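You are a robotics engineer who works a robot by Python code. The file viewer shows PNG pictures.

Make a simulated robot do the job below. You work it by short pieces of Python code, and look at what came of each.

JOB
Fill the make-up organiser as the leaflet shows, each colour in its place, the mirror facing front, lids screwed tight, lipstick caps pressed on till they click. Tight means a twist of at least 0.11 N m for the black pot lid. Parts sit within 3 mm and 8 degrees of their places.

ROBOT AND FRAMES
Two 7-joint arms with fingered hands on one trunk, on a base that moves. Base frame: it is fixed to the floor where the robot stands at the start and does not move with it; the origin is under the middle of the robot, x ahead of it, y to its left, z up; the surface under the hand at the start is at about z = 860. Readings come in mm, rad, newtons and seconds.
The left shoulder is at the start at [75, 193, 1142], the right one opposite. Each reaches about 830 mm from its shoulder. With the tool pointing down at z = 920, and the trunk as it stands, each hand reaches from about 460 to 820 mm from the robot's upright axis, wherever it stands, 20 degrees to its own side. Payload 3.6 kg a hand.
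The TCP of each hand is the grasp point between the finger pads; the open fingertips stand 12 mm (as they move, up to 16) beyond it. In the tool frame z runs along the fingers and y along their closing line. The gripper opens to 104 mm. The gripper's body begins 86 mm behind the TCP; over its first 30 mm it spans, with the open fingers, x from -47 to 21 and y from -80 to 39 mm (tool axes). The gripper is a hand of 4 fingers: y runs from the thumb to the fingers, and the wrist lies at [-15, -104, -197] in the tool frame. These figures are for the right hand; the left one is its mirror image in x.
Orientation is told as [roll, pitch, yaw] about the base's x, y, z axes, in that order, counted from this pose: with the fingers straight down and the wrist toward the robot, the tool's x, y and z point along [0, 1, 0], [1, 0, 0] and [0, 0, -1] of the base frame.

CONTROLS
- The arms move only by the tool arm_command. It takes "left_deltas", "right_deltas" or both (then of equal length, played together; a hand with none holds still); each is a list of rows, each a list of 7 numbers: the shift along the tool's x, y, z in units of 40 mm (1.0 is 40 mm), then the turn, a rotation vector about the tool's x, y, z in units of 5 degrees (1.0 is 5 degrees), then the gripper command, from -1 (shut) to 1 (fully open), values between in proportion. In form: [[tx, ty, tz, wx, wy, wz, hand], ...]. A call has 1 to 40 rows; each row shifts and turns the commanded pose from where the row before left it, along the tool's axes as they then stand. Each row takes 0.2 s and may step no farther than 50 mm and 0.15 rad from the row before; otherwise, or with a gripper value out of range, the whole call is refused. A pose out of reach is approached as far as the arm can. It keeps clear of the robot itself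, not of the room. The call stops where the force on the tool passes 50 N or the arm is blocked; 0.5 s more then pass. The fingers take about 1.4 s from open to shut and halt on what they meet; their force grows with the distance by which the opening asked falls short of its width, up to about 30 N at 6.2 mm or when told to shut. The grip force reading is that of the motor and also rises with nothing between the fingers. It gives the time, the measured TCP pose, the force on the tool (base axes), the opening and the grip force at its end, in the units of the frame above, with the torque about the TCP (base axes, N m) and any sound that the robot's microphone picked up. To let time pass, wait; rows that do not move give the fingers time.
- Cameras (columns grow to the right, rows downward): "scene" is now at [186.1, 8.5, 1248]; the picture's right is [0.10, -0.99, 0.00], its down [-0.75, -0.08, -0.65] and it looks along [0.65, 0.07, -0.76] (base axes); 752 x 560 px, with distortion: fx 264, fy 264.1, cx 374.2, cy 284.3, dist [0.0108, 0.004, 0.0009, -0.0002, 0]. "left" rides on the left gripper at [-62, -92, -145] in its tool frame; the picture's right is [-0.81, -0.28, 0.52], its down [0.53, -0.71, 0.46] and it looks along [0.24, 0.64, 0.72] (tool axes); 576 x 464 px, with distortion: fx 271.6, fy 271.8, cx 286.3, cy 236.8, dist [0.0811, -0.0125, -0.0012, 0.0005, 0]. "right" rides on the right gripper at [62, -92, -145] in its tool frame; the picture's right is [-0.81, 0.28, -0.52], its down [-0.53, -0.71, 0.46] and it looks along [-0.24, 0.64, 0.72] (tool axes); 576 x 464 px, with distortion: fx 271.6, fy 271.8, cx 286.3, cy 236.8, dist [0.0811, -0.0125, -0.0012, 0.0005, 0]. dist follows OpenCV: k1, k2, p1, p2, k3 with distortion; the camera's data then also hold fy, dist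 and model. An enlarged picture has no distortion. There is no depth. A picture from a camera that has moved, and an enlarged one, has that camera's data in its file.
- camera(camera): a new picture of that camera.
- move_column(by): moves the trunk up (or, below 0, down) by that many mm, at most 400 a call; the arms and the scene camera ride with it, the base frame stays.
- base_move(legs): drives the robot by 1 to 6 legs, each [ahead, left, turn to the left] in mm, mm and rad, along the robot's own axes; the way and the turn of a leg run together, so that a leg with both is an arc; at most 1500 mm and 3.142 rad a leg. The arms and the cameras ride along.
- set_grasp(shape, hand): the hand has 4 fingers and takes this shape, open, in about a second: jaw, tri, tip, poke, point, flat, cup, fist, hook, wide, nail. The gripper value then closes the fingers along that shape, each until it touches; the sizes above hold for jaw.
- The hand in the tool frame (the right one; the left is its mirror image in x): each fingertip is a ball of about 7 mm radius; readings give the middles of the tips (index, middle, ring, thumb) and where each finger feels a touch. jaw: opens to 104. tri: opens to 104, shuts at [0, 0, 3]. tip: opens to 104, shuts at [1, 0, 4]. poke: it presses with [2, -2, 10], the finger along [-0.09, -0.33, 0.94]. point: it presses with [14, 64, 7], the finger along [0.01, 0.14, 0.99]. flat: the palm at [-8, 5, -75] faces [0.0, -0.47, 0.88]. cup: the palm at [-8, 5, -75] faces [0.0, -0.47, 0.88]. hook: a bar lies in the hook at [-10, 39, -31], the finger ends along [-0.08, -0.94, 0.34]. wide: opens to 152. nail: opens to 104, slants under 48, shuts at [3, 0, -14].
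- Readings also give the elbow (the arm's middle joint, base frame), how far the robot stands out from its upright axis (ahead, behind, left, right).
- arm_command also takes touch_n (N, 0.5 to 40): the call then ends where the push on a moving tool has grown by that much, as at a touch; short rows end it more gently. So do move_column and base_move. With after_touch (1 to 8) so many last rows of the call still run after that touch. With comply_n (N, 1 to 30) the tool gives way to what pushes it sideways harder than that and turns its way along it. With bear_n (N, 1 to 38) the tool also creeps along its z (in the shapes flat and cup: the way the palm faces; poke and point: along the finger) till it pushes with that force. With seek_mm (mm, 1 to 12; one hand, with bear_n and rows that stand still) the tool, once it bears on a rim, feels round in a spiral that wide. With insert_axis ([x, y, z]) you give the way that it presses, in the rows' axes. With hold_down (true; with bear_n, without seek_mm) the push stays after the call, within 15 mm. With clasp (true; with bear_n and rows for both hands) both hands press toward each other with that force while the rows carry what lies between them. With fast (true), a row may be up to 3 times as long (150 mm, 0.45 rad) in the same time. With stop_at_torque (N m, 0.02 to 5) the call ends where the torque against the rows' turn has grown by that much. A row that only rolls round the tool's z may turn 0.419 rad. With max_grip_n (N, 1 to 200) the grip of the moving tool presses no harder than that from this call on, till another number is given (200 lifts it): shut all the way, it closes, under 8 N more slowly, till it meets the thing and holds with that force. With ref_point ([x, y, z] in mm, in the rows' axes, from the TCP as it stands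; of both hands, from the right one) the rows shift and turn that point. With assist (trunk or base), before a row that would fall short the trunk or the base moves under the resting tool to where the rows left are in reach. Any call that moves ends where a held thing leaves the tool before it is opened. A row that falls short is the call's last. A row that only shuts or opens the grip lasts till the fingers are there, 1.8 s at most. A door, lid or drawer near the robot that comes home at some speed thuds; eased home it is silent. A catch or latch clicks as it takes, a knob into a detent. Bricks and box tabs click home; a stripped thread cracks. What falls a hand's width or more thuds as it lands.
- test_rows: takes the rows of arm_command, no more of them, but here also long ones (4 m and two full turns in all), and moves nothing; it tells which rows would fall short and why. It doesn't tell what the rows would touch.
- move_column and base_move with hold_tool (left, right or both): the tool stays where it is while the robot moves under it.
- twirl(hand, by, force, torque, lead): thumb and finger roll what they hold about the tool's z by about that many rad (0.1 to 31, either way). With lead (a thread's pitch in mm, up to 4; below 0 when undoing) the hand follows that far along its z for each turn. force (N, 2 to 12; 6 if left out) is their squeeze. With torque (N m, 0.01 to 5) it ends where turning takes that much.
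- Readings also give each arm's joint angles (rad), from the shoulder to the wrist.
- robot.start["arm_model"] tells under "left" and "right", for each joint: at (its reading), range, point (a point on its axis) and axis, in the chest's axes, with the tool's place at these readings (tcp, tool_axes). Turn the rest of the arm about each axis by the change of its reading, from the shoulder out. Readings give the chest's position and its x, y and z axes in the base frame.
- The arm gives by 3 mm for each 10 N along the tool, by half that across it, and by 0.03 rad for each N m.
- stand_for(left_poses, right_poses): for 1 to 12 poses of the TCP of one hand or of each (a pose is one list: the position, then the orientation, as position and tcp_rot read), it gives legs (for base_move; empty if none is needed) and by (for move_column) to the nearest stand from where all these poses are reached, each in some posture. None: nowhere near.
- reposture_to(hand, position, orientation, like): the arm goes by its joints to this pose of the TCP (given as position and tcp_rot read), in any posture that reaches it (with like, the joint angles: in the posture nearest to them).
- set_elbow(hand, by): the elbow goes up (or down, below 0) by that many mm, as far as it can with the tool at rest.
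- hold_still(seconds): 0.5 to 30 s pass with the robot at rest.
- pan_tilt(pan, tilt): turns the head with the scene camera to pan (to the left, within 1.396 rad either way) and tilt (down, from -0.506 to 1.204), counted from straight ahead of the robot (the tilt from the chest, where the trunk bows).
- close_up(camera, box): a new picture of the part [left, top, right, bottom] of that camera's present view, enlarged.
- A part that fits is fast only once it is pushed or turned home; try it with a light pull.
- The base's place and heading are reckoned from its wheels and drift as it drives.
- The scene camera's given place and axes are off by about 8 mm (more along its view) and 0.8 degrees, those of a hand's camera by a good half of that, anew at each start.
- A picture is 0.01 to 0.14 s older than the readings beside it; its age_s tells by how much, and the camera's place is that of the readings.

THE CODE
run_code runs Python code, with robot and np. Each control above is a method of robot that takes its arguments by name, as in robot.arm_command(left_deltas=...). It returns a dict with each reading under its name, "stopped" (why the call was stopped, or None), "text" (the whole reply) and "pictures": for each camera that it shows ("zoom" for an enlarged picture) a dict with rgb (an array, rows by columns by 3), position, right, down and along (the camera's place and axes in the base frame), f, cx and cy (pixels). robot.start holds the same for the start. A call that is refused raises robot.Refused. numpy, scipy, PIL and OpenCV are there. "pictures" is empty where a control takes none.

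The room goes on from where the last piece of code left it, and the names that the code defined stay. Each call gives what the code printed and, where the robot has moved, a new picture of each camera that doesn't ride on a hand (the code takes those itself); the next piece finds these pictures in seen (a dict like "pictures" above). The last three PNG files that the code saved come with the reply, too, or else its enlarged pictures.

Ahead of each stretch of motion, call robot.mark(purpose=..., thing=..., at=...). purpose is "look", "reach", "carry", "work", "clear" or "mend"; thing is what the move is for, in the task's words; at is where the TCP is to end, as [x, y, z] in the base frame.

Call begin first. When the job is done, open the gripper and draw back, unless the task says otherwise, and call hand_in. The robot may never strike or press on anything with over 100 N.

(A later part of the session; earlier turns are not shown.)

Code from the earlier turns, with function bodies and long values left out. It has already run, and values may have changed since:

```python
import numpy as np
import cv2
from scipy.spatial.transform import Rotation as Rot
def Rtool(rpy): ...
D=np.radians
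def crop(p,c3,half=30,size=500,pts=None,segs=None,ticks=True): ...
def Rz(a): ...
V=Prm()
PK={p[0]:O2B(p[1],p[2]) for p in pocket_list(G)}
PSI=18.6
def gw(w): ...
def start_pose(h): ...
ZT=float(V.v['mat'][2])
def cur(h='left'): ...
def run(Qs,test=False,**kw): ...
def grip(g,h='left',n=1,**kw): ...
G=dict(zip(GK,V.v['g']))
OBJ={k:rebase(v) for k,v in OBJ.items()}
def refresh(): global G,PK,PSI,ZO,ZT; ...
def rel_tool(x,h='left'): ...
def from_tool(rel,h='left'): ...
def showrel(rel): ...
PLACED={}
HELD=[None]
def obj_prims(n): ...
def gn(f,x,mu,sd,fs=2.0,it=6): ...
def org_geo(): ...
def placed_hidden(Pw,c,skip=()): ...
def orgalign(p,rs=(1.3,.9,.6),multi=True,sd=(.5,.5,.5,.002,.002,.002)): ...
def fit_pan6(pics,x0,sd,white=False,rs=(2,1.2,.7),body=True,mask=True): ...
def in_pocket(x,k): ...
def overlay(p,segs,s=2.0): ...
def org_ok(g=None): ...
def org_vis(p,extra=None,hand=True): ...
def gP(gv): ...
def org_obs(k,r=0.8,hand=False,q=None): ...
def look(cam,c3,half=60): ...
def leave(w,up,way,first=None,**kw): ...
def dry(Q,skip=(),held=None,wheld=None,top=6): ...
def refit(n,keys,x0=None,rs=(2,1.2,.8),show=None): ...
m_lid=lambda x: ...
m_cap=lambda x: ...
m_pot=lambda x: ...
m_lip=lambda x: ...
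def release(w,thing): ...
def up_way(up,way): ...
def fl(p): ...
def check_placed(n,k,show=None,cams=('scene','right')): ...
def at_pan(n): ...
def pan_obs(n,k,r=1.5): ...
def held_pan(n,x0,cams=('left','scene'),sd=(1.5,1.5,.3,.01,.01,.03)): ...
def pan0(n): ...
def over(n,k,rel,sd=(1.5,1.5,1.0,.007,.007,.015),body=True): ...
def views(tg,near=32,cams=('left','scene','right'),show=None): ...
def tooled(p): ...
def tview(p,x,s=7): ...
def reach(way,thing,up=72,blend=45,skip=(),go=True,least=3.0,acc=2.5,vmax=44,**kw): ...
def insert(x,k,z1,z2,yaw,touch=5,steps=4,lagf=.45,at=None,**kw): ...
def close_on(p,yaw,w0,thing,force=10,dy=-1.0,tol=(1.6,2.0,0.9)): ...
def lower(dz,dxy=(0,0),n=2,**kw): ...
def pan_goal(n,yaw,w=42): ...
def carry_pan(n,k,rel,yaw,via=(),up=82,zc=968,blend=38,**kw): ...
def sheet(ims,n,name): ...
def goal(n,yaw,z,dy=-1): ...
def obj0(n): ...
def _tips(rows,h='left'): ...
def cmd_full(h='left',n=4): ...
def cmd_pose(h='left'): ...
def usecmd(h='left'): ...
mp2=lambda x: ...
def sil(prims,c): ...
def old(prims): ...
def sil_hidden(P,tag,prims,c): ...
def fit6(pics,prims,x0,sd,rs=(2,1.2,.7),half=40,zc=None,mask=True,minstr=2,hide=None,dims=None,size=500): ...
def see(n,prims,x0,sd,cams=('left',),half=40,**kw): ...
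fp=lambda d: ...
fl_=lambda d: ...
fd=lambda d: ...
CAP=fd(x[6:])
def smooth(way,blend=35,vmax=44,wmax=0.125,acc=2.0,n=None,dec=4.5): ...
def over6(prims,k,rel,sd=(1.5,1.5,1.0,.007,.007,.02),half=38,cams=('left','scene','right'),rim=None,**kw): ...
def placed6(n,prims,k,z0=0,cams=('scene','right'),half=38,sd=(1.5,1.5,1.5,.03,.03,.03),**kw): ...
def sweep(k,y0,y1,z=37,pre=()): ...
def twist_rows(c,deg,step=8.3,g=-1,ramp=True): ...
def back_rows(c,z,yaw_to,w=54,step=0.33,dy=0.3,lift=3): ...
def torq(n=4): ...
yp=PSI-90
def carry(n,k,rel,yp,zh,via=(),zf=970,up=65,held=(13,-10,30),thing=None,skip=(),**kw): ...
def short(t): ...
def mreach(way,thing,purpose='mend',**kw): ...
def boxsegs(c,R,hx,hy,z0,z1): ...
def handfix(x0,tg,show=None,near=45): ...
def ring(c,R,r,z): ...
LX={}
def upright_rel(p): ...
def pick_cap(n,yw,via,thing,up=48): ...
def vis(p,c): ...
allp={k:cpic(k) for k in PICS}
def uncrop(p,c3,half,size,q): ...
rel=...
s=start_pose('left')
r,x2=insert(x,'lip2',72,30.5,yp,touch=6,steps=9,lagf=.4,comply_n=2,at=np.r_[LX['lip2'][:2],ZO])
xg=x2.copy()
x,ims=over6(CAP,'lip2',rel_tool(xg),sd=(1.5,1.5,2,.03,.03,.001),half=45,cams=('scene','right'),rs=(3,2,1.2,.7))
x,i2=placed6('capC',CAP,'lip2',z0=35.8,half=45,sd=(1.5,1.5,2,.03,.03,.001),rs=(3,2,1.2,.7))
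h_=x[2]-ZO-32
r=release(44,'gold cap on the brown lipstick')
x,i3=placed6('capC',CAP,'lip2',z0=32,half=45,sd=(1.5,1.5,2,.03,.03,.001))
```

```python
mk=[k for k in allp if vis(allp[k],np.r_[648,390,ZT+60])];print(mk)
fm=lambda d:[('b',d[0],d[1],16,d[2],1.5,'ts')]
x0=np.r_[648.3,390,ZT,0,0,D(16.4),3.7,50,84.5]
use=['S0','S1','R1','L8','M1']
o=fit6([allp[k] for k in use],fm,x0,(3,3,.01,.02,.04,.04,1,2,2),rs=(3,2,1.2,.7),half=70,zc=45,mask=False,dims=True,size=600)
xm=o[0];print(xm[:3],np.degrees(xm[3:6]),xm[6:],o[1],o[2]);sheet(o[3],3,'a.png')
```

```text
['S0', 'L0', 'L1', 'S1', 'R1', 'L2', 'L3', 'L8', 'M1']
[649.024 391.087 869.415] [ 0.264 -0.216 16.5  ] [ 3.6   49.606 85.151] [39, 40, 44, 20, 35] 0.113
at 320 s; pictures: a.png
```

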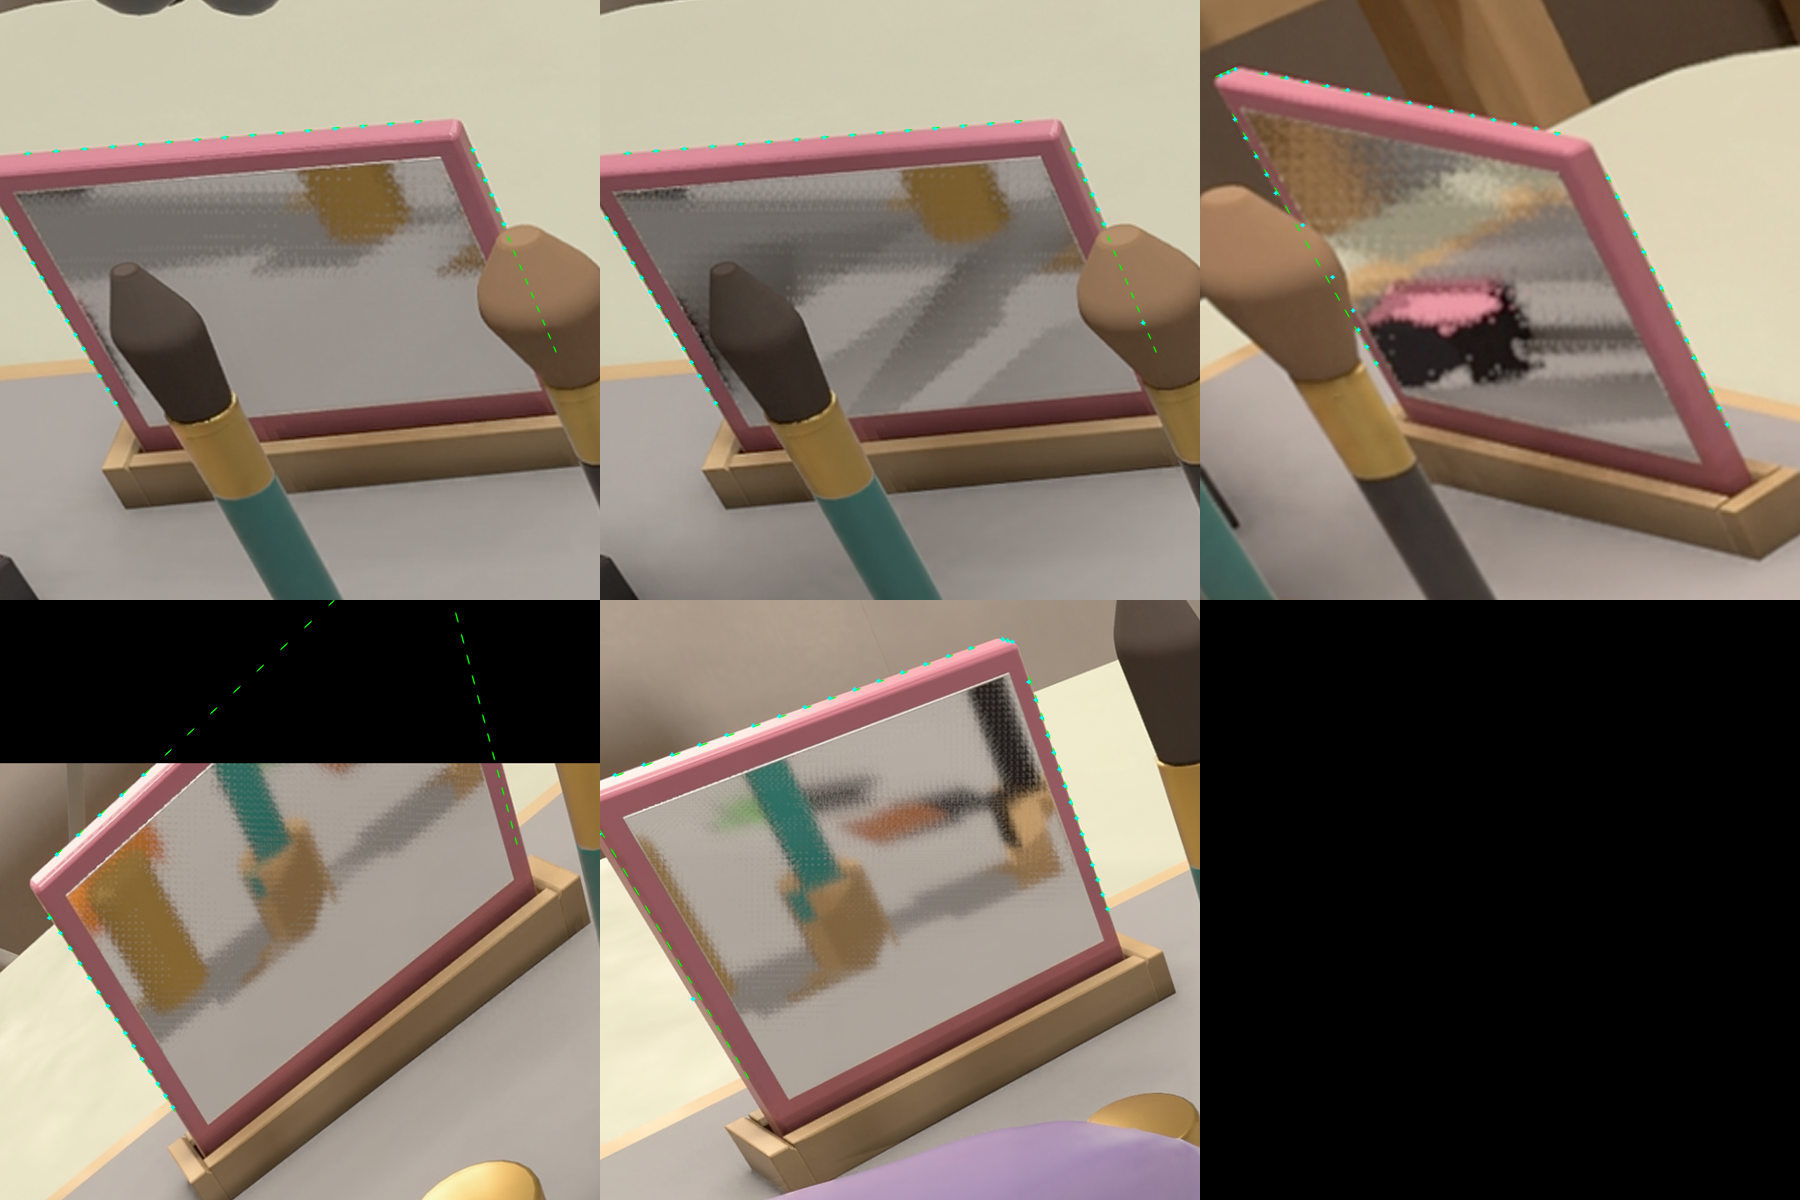

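```python
OBJ['mirror']=[xm[0],xm[1],xm[5]];MIRh=[('b',3.7,49.9,16,85.1,1.5,'ts')];MIR=[('b',3.7,49.9,0,85.1,1.5,'tbs')]
yw=np.degrees(xm[5]);p=np.r_[xm[:2],ZT+70]-Rtool([0,0,xm[5]])@[0,-0.5,0]
r=reach([(640,-40,1018,-30,gw(34),(0,0)),(p[0]+6,p[1]-25,1018,yw),(p[0],p[1],975,yw),(p[0],p[1],p[2],yw)],'mirror',up=48,blend=35,acc=2)
if r:
    x,ims=see('mirror',MIRh,xm[:6],(2,2,.7,.004,.008,.02),half=65,rs=(3,2,1.2,.7));xM=x.copy()
    q=robot.camera(camera='left')['pictures']['left'];sheet(ims+[cv2.resize(q['rgb'],(500,500))],2,'a.png');print(cmd_pose())
```

```text
24 rows ok [('capC', (9.8, 2, 'hand')), ('mirror', (11.8, 24, 'hand')), ('capB', (12.9, 1, 'hand')), ('lipB', (14.8, 1, 'hand')), ('lipP', (19.9, 1, 'hand')), ('brushT', (35.5, 24, 'hand')), ('lip2', (35.9, 1, 'hand')), ('brushK', (43.8, 18, 'hand'))]
t 324.9 stop: None | left F [0.4, 0.8, -0.2] T [0.0, -0.03, 0.04] w 34.1 gf 0.0 tips [[-8.5, 24.1, 3.8], [7.8, 23.8, 4.2], [24.8, -7.4, -56.0], [0.4, -24.4, 3.6]]
    true [649.6 391.1 941. ] [ 0.11  0.06 16.36] off the aim by [ 0.1 -0.2  1.6] [ 0.11  0.06 -0.14] rows 24 elbow [274.6, 271.3, 1136.6] q [2.227, 1.772, -1.679, 1.321, 1.534, -0.941, 0.009]
mirror at [650.2 391.8 869.5] [ 0.2 -0.1 15.9] [24] 0.038 in hand: at [ 0.39  0.91 71.45] turned [ 0.14 -0.19 -0.46]
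[[649.984 390.984 939.5  ]]
at 325 s; pictures: scene, a.png
```

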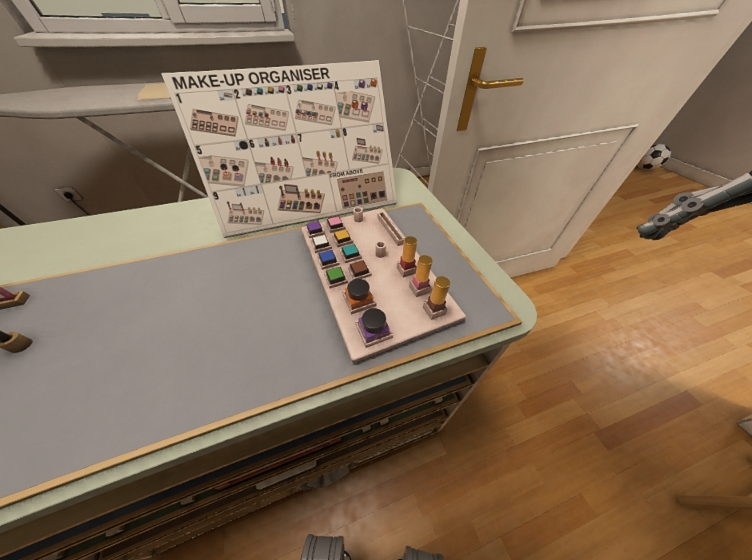

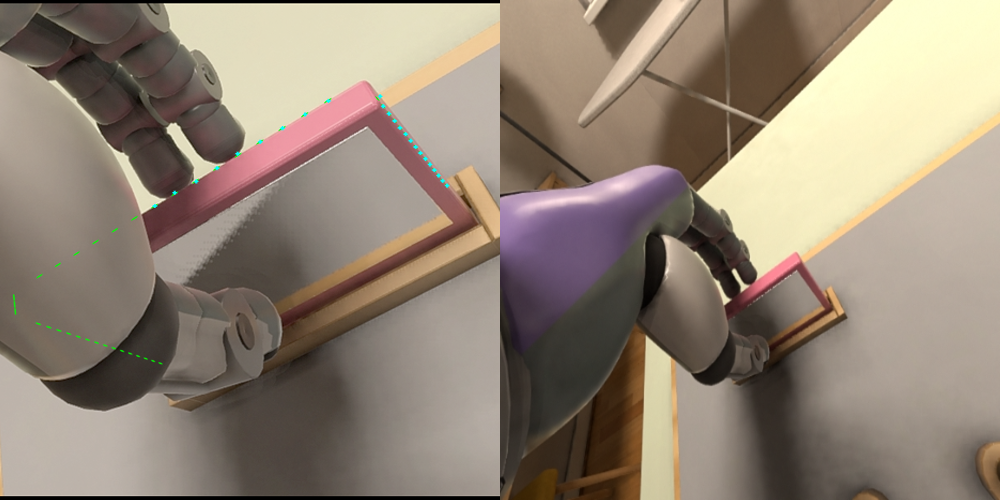

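```python
usecmd();s=start_pose('left');Q=np.tile(s,(2,1));Q[:,:3]+=Rtool(s[3:6])@[0,1.2,0];Q[:,5]=xM[5]+0.003;Q[0,6]=gw(24);Q[1,6]=-1
robot.mark(purpose='reach',thing='mirror',at=fl(Q[-1,:3]))
r=run({'left':Q},max_grip_n=12);HELD[:]=['mirror']
x,ims=see('mirror',MIRh,xM,(1,1,.5,.004,.03,.02),half=65,rs=(3,2,1.2,.7));rel=rel_tool(x)
q=robot.camera(camera='left')['pictures']['left'];sheet(ims+[cv2.resize(q['rgb'],(500,500))],2,'a.png')
```

```text
t 326.9 stop: None | left F [-0.6, 0.2, -0.6] T [0.01, -0.04, -0.02] w 1.1 gf 12.2 tips [[-8.9, 7.2, 4.1], [8.8, 5.8, 5.0], [24.6, -7.3, -62.1], [-0.6, -10.9, 3.4]]
    {'left_touch': [[-9.6, 1.4, 3.8], [9.5, 1.4, 4.8], None, [-0.2, -6.1, 2.6]]}
    true [651.  393.8 939. ] [ 0.1   0.06 16.29] off the aim by [-0.1  2.4 -0.5] [0.07 0.06 0.23] rows 2 elbow [279.1, 267.6, 1134.9] q [2.227, 1.768, -1.681, 1.314, 1.538, -0.937, 0.003]
mirror at [649.6 393.2 869.5] [ 0.2 -0.3 16.6] [24] 0.032 in hand: at [-0.29 -1.47 69.44] turned [ 0.12 -0.33  0.31]
at 327 s; pictures: scene, a.png
```

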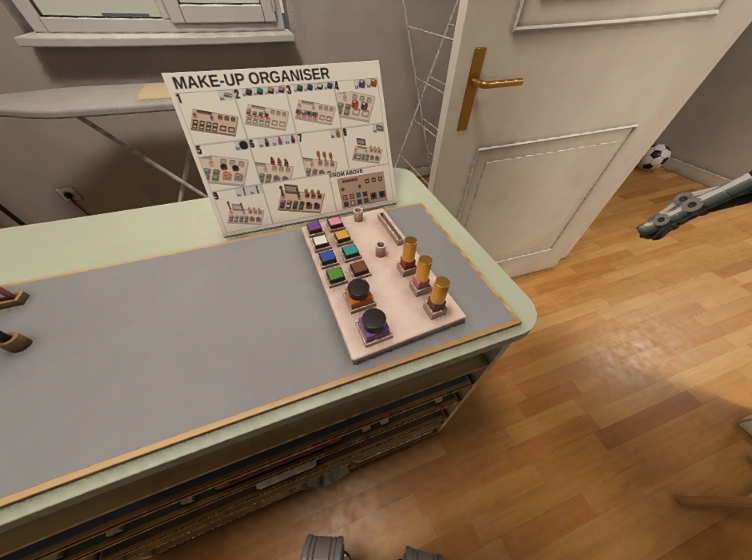

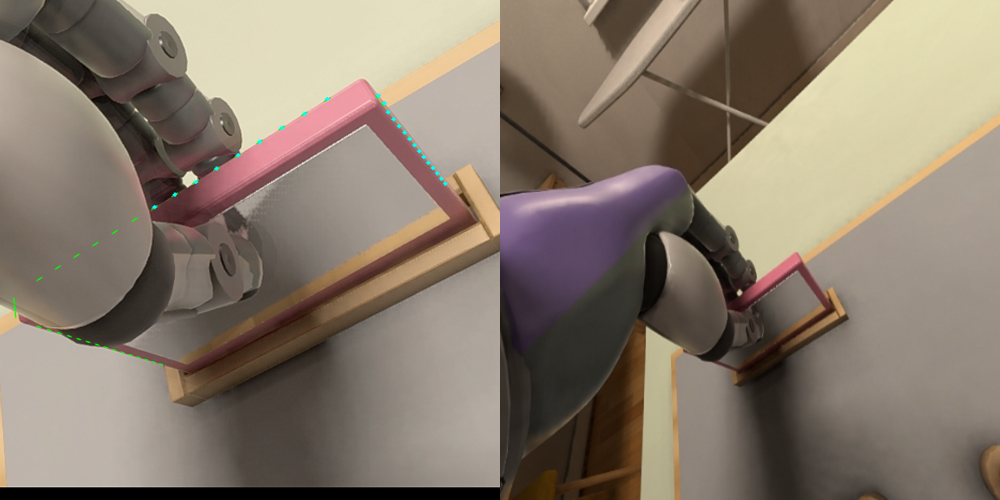

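```python
usecmd();s=start_pose('left');Q=np.tile(s,(4,1));Q[:,2]+=[4,11,20,30]
robot.mark(purpose='carry',thing='mirror, out of its holder',at=fl(Q[-1,:3]))
r=run({'left':Q})
x0=from_tool(rel);pl=look('left',x0[:3]+[0,0,40],half=75)
fm=lambda d:[('b',d[0],d[1],d[2],85.1,1.5,'tbs')]
o=fit6([pl],fm,np.r_[x0,3.7,49.9,0],(.7,.7,.7,.01,.03,.02,.3,.5,2),rs=(4,3,2,1.2,.7),half=70,zc=40,dims=True,size=700)
x=o[0];print(x[:3],np.degrees(x[3:6]),x[6:],o[1],o[2]);showrel(rel_tool(x[:6]))
q=robot.camera(camera='left')['pictures']['left'];sheet(o[3]+[cv2.resize(q['rgb'],(700,700))],2,'a.png')
```

```text
t 328.1 stop: None | left F [-0.8, 0.4, -0.9] T [0.05, 0.04, 0.0] w 1.0 gf 12.1 tips [[-8.9, 7.2, 4.1], [8.8, 5.8, 5.0], [25.5, -4.1, -65.7], [-0.6, -10.9, 3.4]]
    {'left_touch': [[-8.9, 1.0, 3.8], [9.5, 2.3, 4.9], None, [0.1, -6.3, 3.0]]}
    true [649.6 392.8 969.5] [ 0.04  0.09 16.39] off the aim by [-1.6  1.5 -0. ] [0.   0.09 0.33] rows 4 elbow [279.2, 267.0, 1135.1] q [2.239, 1.763, -1.588, 1.309, 1.511, -1.038, 0.0]
[647.758 391.63  899.801] [ 0.206  0.364 18.055] [ 3.737 50.013 -2.251] [43] 0.044
in hand: at [-0.66 -1.96 69.68] turned [0.17 0.28 1.66]
at 328 s; pictures: scene, a.png
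```

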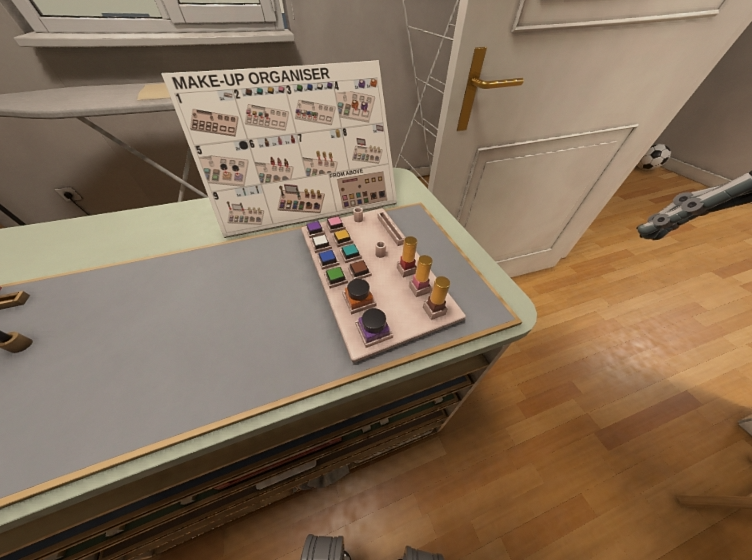

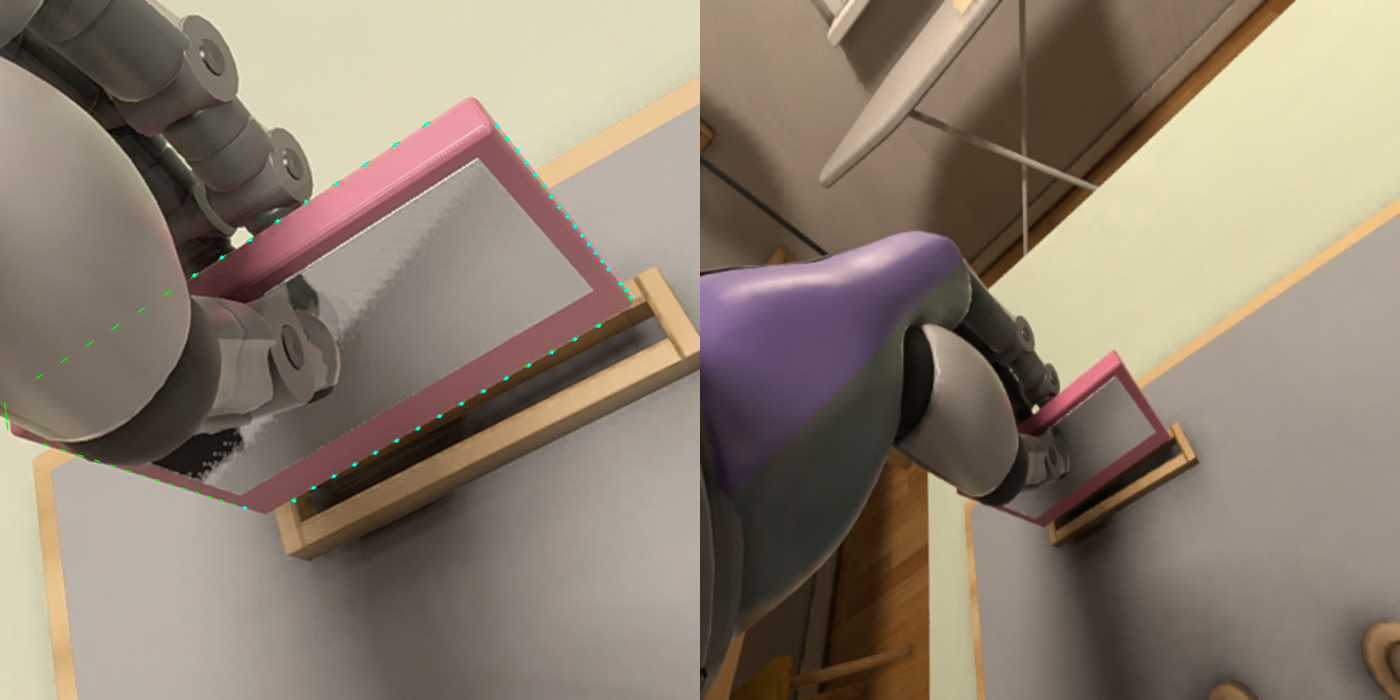

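```python
x,ims=see('mirror',MIR,x[:6],(.7,.7,.5,.01,.03,.02),half=70,rs=(2,1.2,.7));rel=rel_tool(x)
mp=np.array([[sx*3.8,y,z] for sx in(-1,1) for y in np.linspace(-50,50,9) for z in(0,28,56,85)])@rel[0].T+rel[1]
r=carry('mirror','mir',rel,yp,23,via=[(690,270,1015,2),(745,-110,1022,-52)],zf=1012,up=22,held=mp,thing='mirror')
if r and not r['stopped']:
    x,ims=over6(MIR,'mir',rel,sd=(2,2,1.5,.015,.03,.02),half=70,rs=(4,3,2,1.2,.7),size=650);sheet(ims,3,'a.png')
```

```text
mirror at [647.1 391.1 899.5] [ 0.1  1.1 17.9] [43] 0.056 in hand: at [-0.92 -2.76 69.96] turned [0.05 1.06 1.49]
21 rows ok [('mir', (9.2, 21, 'hand')), ('holder', (19.6, 1, 'hand')), ('plate', (23.0, 21, 'hand')), ('b0', (30.4, 18, 'hand')), ('b1', (32.0, 18, 'hand')), ('mat', (32.6, 1, 'hand')), ('pink', (45.2, 16, 'hand')), ('yellow', (45.4, 16, 'hand'))]
t 332.5 stop: None | left F [-1.2, 0.4, -0.8] T [0.01, 0.01, -0.01] w 0.2 gf 12.1 tips [[-8.9, 7.2, 4.1], [8.8, 5.8, 5.0], [25.5, -4.1, -65.7], [-0.6, -10.9, 3.4]]
    {'left_touch': [[-8.8, 1.9, 3.8], [9.7, 2.4, 5.0], None, [0.0, -6.8, 2.6]]}
    true [ 802.2 -313.9  978. ] [ -0.03  -0.85 -72.54] off the aim by [ 2.2  0.3 -0.3] [-0.01  0.21  0.06] rows 21 elbow [566.5, -15.7, 1148.0] q [2.115, 0.354, -1.482, 1.011, 1.838, -1.068, -0.504]
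   left [ 0.4 -0.1 -0.   0.5  1.4 -1.1] (57, 48) 0.033
   scene [ 0.2 -0.  -0.1 -0.1 -0.1  0.1] 199 0.047
   right [ 0.6 -0.3  0.5  0.4  1.2  0.1] 190 0.115
[43, 54, 53] 0.217 in hand: at [-1.26 -2.82 69.76] turned [-0.09  0.69  1.07]
against mir : X,Y,Z [-1.84  0.15 22.86] tilt [-0.14 -0.15] yaw -0.36
at 333 s; pictures: scene, a.png
```

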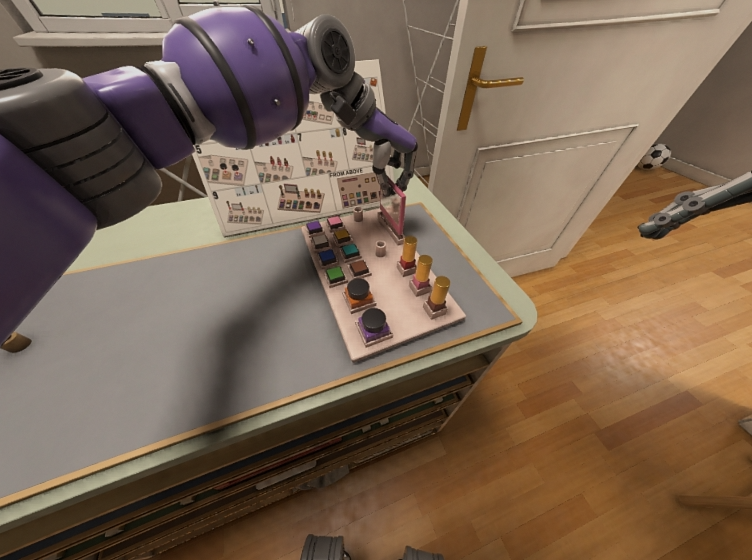

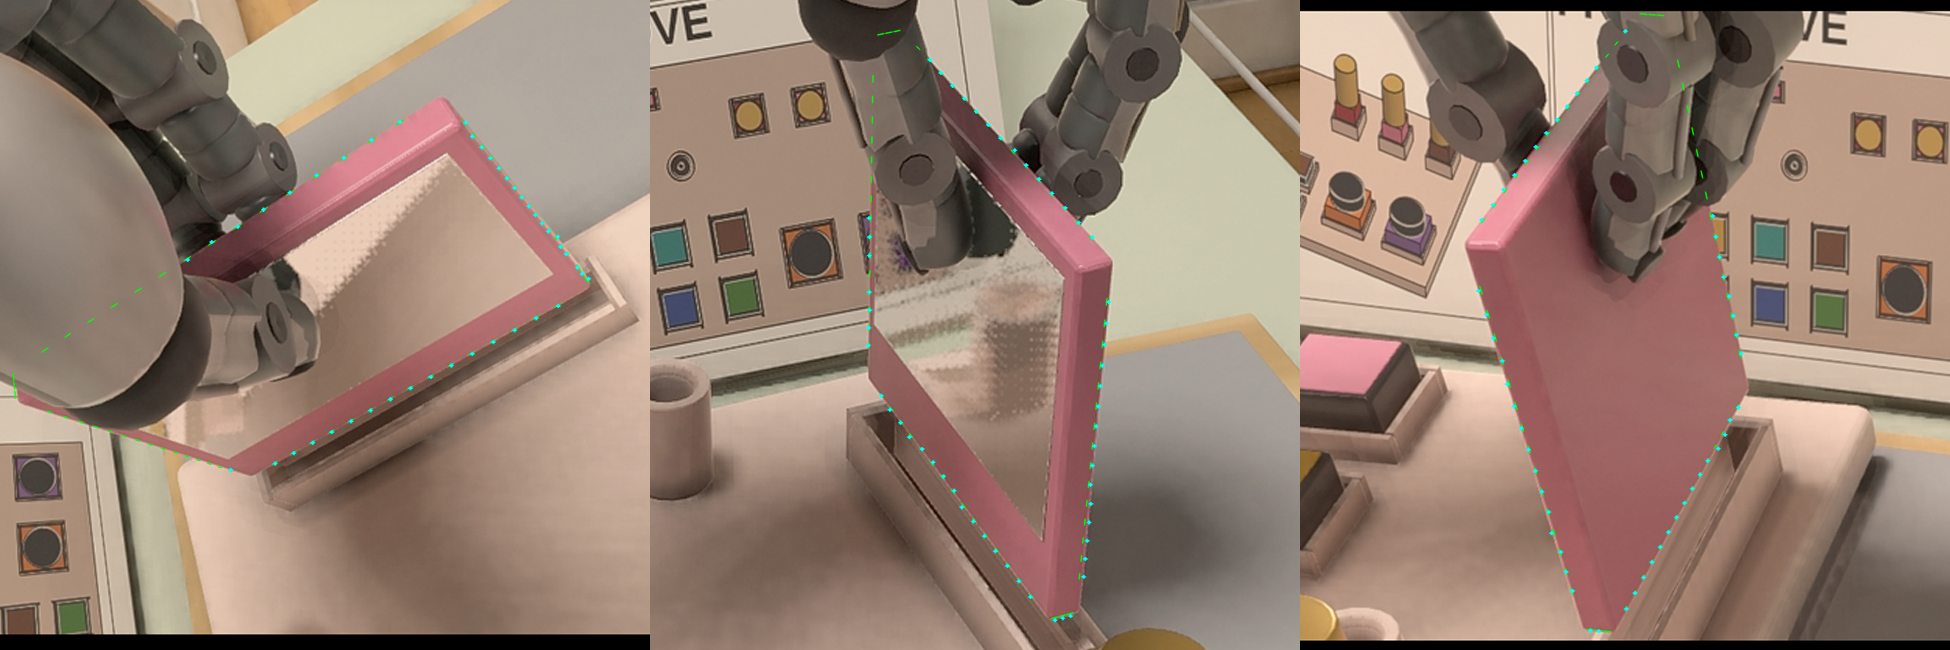

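```python
vs=views(PK['mir']+[0,0,55],near=75);vs=[v[0] if isinstance(v,(list,tuple)) else v for v in vs]
fm=lambda d:[('b',d[0],d[1],0,d[2],d[3],'tbs')]
o=fit6(vs,fm,np.r_[x,3.8,50,85.1,1.2],(1,1,1,.01,.02,.02,.5,.7,1,.5),rs=(2,1.2,.7),half=75,zc=40,dims=True,size=650)
xx=o[0];print(xx[6:],o[1],o[2]);in_pocket(xx[:6],'mir')
Ro=Rz(V.v['org'][3]);sg=boxsegs(PK['mir'],Ro,G['mb'],G['mb2'],G['mh']-1.2,G['mh']-1.2)[:1]+boxsegs(PK['mir'],Ro,G['ma'],G['ma2'],0,G['mh'])
Rx_=Rot.from_euler('xyz',xx[3:6]).as_matrix();sg+=boxsegs(xx[:3],Rx_,xx[6],xx[7],0,0)[:1]
sheet([crop(v,PK['mir']+[0,0,15],half=65,size=700,segs=sg,ticks=False) for v in vs],3,'a.png')
```

```text
left [ 0.4 -0.1  0.   0.4  1.4 -1.1] (58, 49) 0.033
   scene [ 0.2  0.  -0.  -0.1 -0.   0.2] 202 0.04
   right [ 0.6 -0.3  0.5  0.4  1.2  0.1] 185 0.116
[ 3.918 49.403 84.398  0.772] [44, 55, 52] 0.129
against mir : X,Y,Z [-1.56  0.27 23.18] tilt [-0.21 -0.35] yaw -0.32
at 333 s; pictures: none, as the robot has not moved
```

```python
sheet([crop(v,PK['mir']+[0,0,15],half=65,size=650,segs=sg,ticks=False) for v in vs],3,'c.png')
import os;print(os.path.getsize('c.png'),os.getcwd())
```

```text
1167179 /workdir/runs/start0
at 333 s; pictures: c.png
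```

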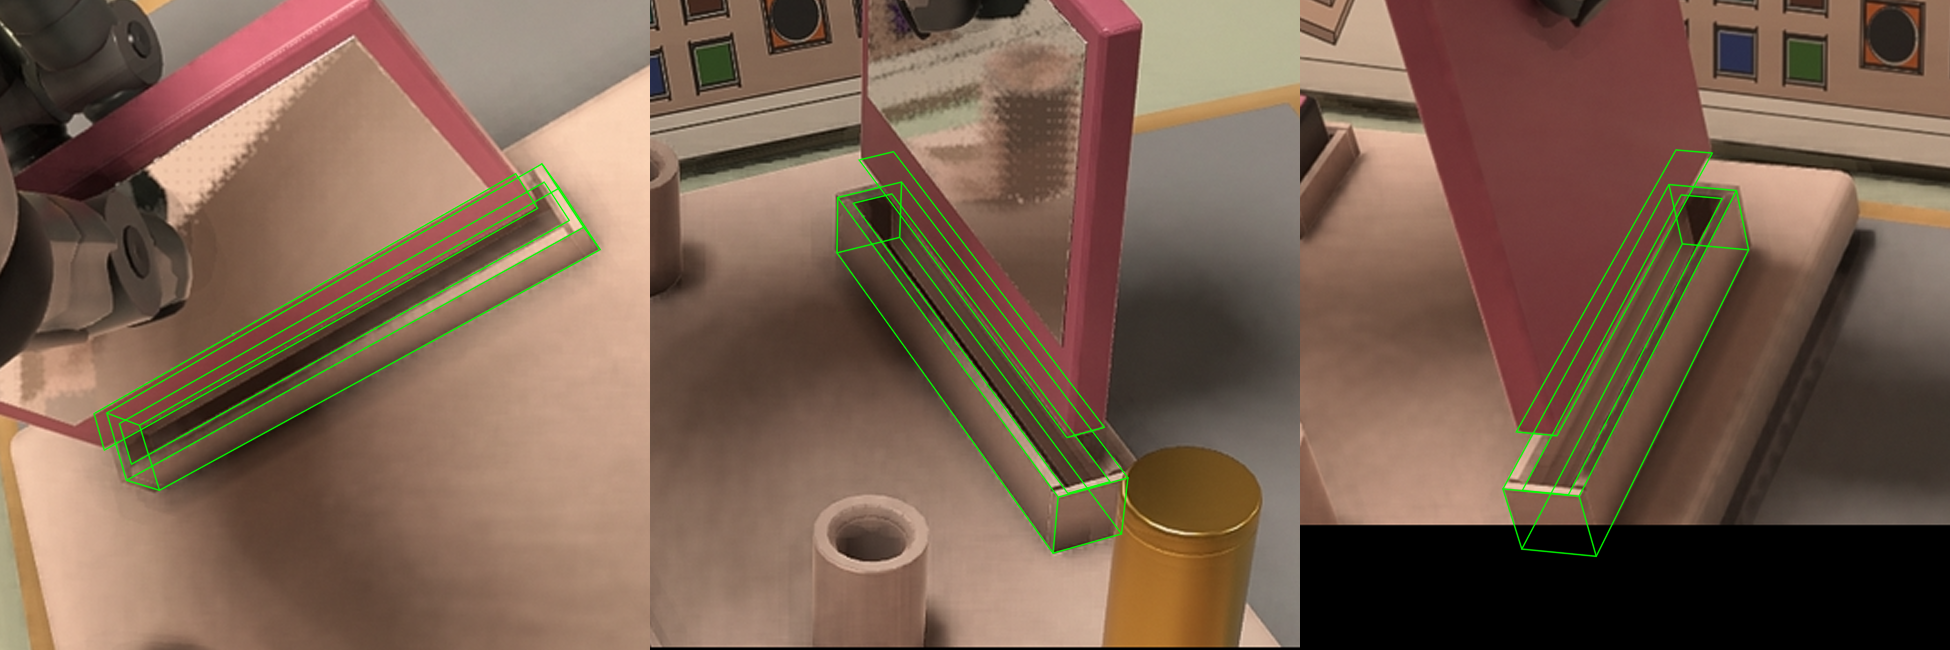

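```python
MIR=[('b',3.92,49.4,0,84.4,0.8,'tbs')];x=xx[:6].copy()
robot.mark(purpose='carry',thing='mirror into its slot',at=fl(PK['mir']+[0,0,70]))
r,x2=insert(x,'mir',20.5,-1.5,yp,touch=5,steps=6,lagf=.5,comply_n=2)
x,ims=over6(MIR,'mir',rel_tool(x2),sd=(1.5,1.5,1.5,.01,.02,.01),half=70,rs=(3,2,1.2,.7),size=600,cams=('scene','right'));sheet(ims,2,'a.png')
```

```text
t 334.1 stop: None | left F [0.4, 0.5, 3.0] T [0.01, -0.01, -0.01] w 0.3 gf 12.3 tips [[-8.9, 7.2, 4.1], [8.8, 5.8, 5.0], [25.5, -4.1, -65.7], [-0.6, -10.9, 3.4]]
    {'left_touch': [[-8.6, 2.3, 4.7], [9.3, 2.2, 3.6], None, [0.6, -5.8, 2.9]]}
    true [ 801.  -315.4  954.9] [ -0.02  -0.97 -72.51] off the aim by [-0.6 -1.3  1.6] [-0.19 -0.48 -0.29] rows 6 elbow [563.6, -15.5, 1134.4] q [2.072, 0.36, -1.482, 1.025, 1.815, -1.031, -0.51]
against mir : X,Y,Z [0.09 1.48 0.09] tilt [-0.2  -0.47] yaw -0.29
lag [ 2.3  0.4 -0.6] -> [ 0.1 -0.9  1.5]
   scene [ 0.1  0.  -0.1 -0.  -0.1  0.1] 186 0.042
   right [ 0.8 -0.2  0.3  0.3  1.3  0.1] 179 0.099
[34, 33] 0.074 in hand: at [-0.81 -3.85 69.33] turned [-0.    0.66  1.47]
against mir : X,Y,Z [-0.66  0.33  0.2 ] tilt [-0.05 -0.31] yaw 0.07
at 334 s; pictures: scene, a.png
```

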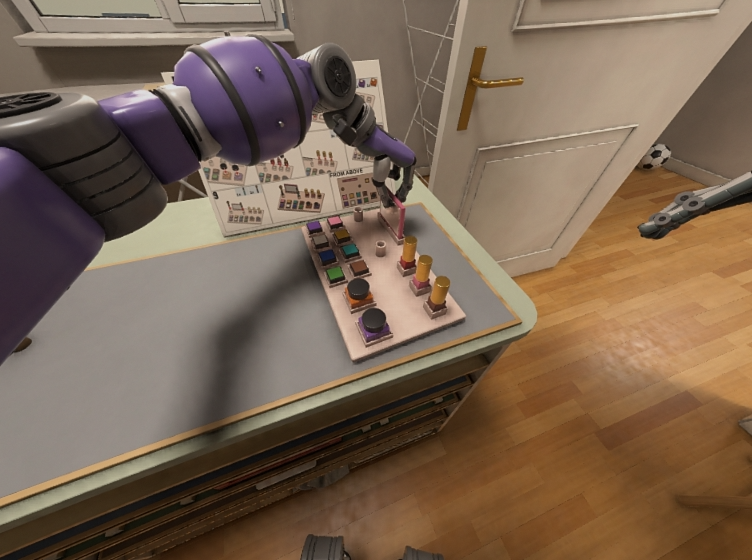

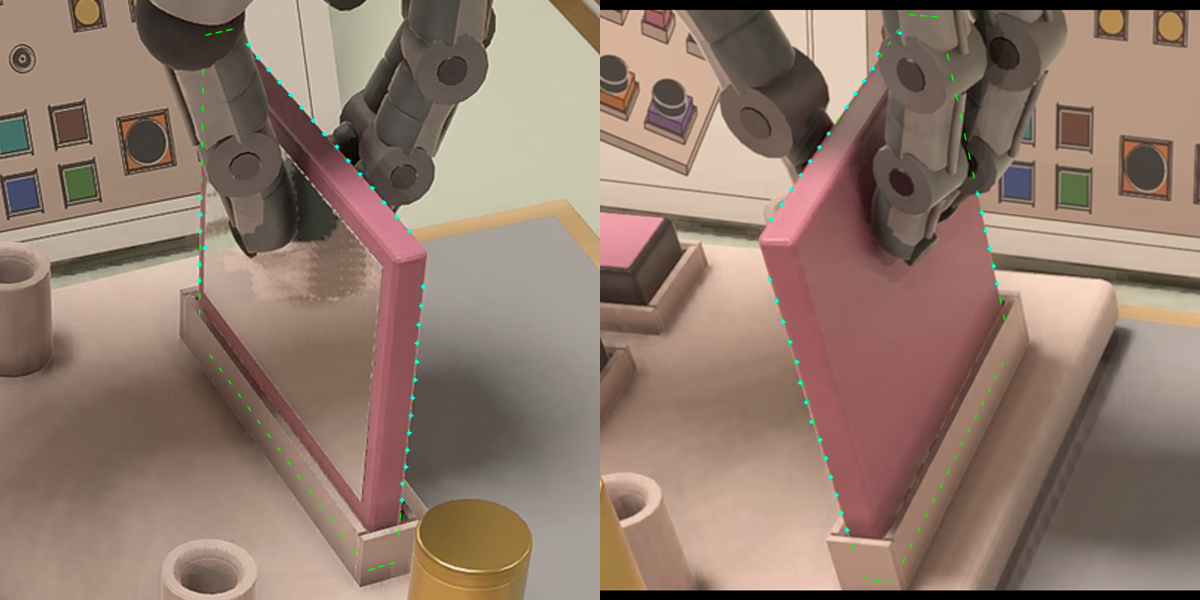

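```python
r=release(34,'mirror')
HELD[:]=[None];PLACED['mirror']=[PK['mir'][0],PK['mir'][1],D(PSI-90),ZO]
print(obj_prims('mirror'))
fb=lambda d:[('c',d[0],0,26,d[2],0,'s'),('c',d[1],0,d[2],d[3],0,'sj')]
BX={};ims=[]
for n in('brushK','brushT'):
    o=fit6([allp[k] for k in('S0','S1','R1','M1')],fb,np.r_[OBJ[n][:2],ZT,0,0,0,5.2,5.8,70,87],(2,2,.01,.02,.02,.001,.7,.7,2,.01),rs=(2,1.2,.7),half=65,zc=60,mask=False,dims=True,size=450)
    BX[n]=o[0];print(n,o[0][:3],np.degrees(o[0][3:5]),o[0][6:],o[1],o[2]);ims+=o[3]
sheet(ims,4,'a.png')
```

```text
t 335.6 stop: None | left F [0.1, 0.0, -0.7] T [-0.01, 0.0, -0.02] w 34.5 gf 0.0 tips [[-7.9, 24.0, 4.3], [8.5, 23.9, 3.6], [25.2, -7.2, -56.5], [-0.5, -25.4, 3.0]]
    {'left_mean force': [-0.04, 0.09, 1.11], 'right_mean force': [0.02, -0.12, 0.15]}
    true [ 799.8 -314.6  953.1] [ -0.13  -0.96 -72.45] off the aim by [-1.2  0.9 -1.8] [-0.11  0.02  0.06] rows 1 elbow [567.7, -14.1, 1135.3] q [2.07, 0.361, -1.484, 1.026, 1.813, -1.031, -0.508]
[('b', np.float64(798.6553769043657), np.float64(-313.01588889968224), np.float64(-1.2411523656527081), 3.8, 50.7, np.float64(885.357798625399), np.float64(969.357798625399))]
brushK [573.163 276.69  869.415] [ 0.806 -0.838] [ 5.795  6.212 70.047 87.   ] [55, 55, 55, 54] 0.147
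brushT [553.118 343.818 869.411] [0.409 0.064] [ 5.2  5.8 70.  87. ] [55, 55, 48, 35] 0.399
at 336 s; pictures: scene, a.png
```

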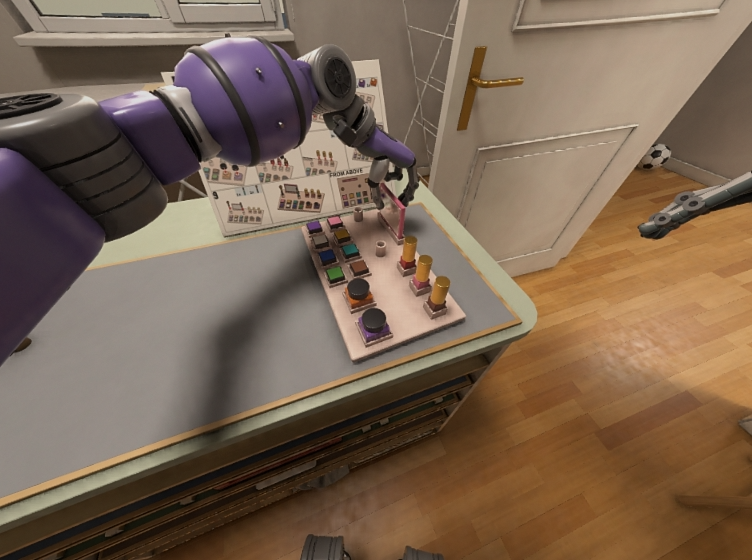

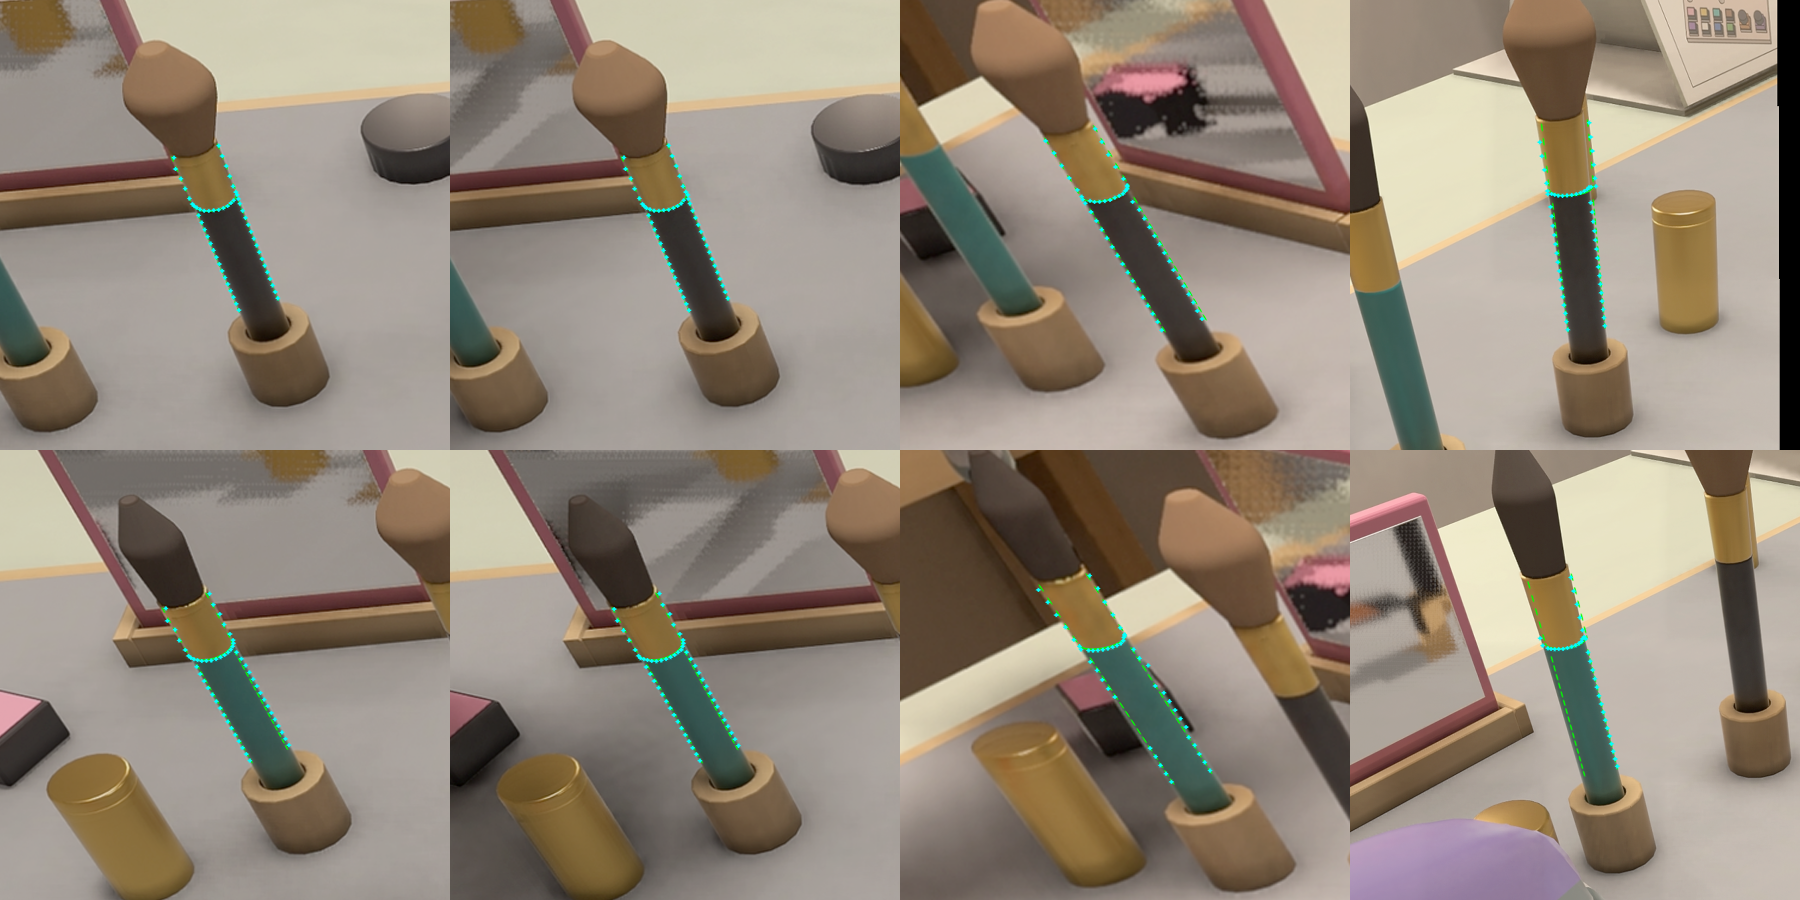

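```python
BRh=[('c',5.9,0,26,70,0,'s'),('c',6.3,0,70,87,0,'sj')];BR=[('c',5.9,0,0,70,0.8,'sb'),('c',6.3,0,70,87,0,'sj')]
OBJ['brushK']=[572.3,275.9];OBJ['brushT']=[553.3,343.6]
yw=12;p,_=goal('brushK',yw,63.5,dy=-1.5)
r=reach([(725,-70,1025,-35,gw(46),(0,0)),(p[0]+3,p[1]-10,1028,yw),(p[0],p[1],990,yw),(p[0],p[1],p[2],yw)],'black brush',up=45,blend=30,acc=2)
if r:
    x,ims=see('brushK',BRh,obj0('brushK'),(2,2,.7,.015,.015,.001),half=62,rs=(3,2,1.2,.7));xB=x.copy()
    q=robot.camera(camera='left')['pictures']['left'];sheet(ims+[cv2.resize(q['rgb'],(500,500))],2,'a.png');print(cmd_pose())
```

```text
21 rows ok [('brushK', (3.5, 21, 'hand')), ('mirror', (10.4, 1, 'hand')), ('brushT', (25.7, 19, 'hand')), ('holder', (32.6, 21, 'hand')), ('mir', (48.1, 1, 'hand')), ('mat', (53.0, 21, 'hand')), ('plate', (60.0, 1, 'hand')), ('b0', (63.6, 1, 'hand'))]
t 340.1 stop: None | left F [-0.3, 0.8, -0.3] T [-0.01, -0.03, -0.02] w 46.0 gf 0.1 tips [[-8.1, 30.8, 4.0], [8.9, 29.8, 3.8], [25.2, -7.2, -56.5], [-0.5, -31.0, 3.1]]
    true [573.2 275.3 932.9] [-0.15 -0.09 11.88] off the aim by [-0.5 -0.9 -0. ] [-0.15 -0.09 -0.12] rows 21 elbow [178.5, 257.3, 1104.4] q [2.354, 2.098, -1.738, 1.979, 1.292, -1.052, 0.307]
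brushK at [573.2 275.5 868.3] [ 0.  -0.9 11.9] [55] 0.121 in hand: at [ 0.37 -0.11 64.55] turned [ 0.16 -0.79 -0.  ]
[[574.    276.469 933.25 ]]
at 340 s; pictures: scene, a.png
```

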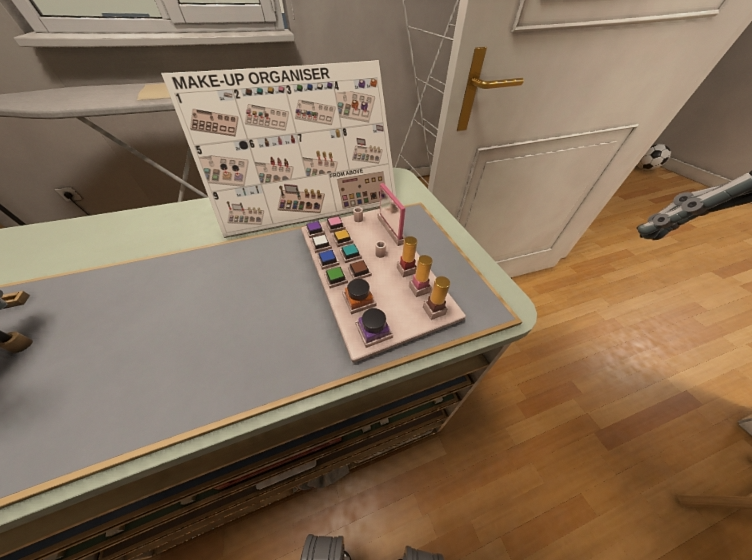

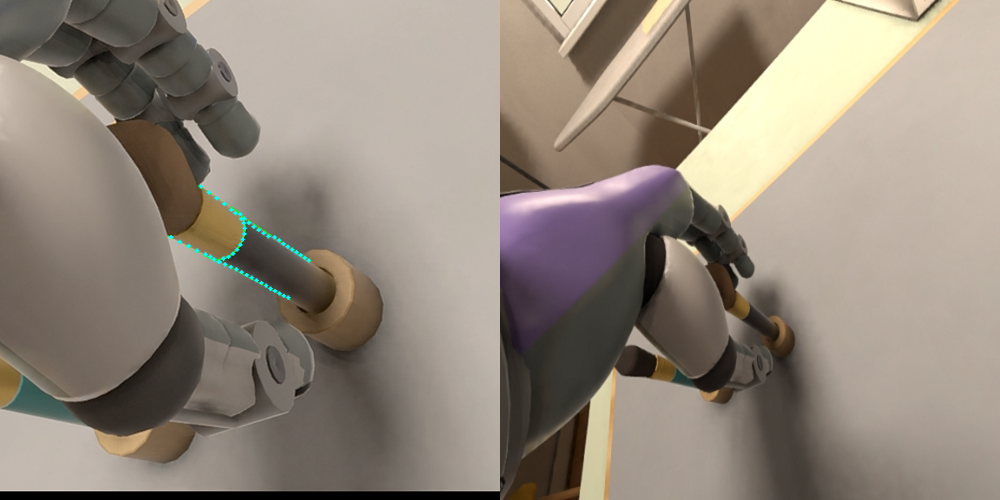

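```python
robot.mark(purpose='reach',thing='black brush',at=fl(cur()[0]))
r=grip(-1,n=2,max_grip_n=9);HELD[:]=['brushK']
x,ims=see('brushK',BRh,xB,(1.5,1.5,.5,.04,.04,.001),half=62,rs=(3,2,1.2,.7));rel=rel_tool(x)
q=robot.camera(camera='left')['pictures']['left'];sheet(ims+[cv2.resize(q['rgb'],(500,500))],2,'a.png')
```

```text
t 342.4 stop: None | left F [0.0, -0.5, -0.5] T [0.01, -0.02, -0.01] w 4.4 gf 9.2 tips [[-8.5, 5.8, 3.6], [8.3, 5.2, 4.0], [25.6, -7.3, -59.4], [0.3, -11.4, 1.6]]
    {'left_mean force': [0.02, 0.12, -0.19], 'left_touch': [[-5.4, 3.0, 3.5], [5.1, 2.1, 3.2], None, [-1.0, -7.5, 2.7]], 'right_mean force': [-0.05, -0.03, 0.05]}
    true [573.4 275.2 932.9] [-0.17 -0.09 11.88] off the aim by [ 0.2 -0.1  0.1] [-0.02  0.    0.  ] rows 2 elbow [178.5, 257.3, 1104.4] q [2.354, 2.096, -1.738, 1.979, 1.293, -1.052, 0.307]
brushK at [572.5 277.  868.4] [ 0.6  0.8 11.9] [17] 0.235 in hand: at [ 2.11 -0.69 64.58] turned [0.73 0.91 0.  ]
at 342 s; pictures: scene, a.png
```

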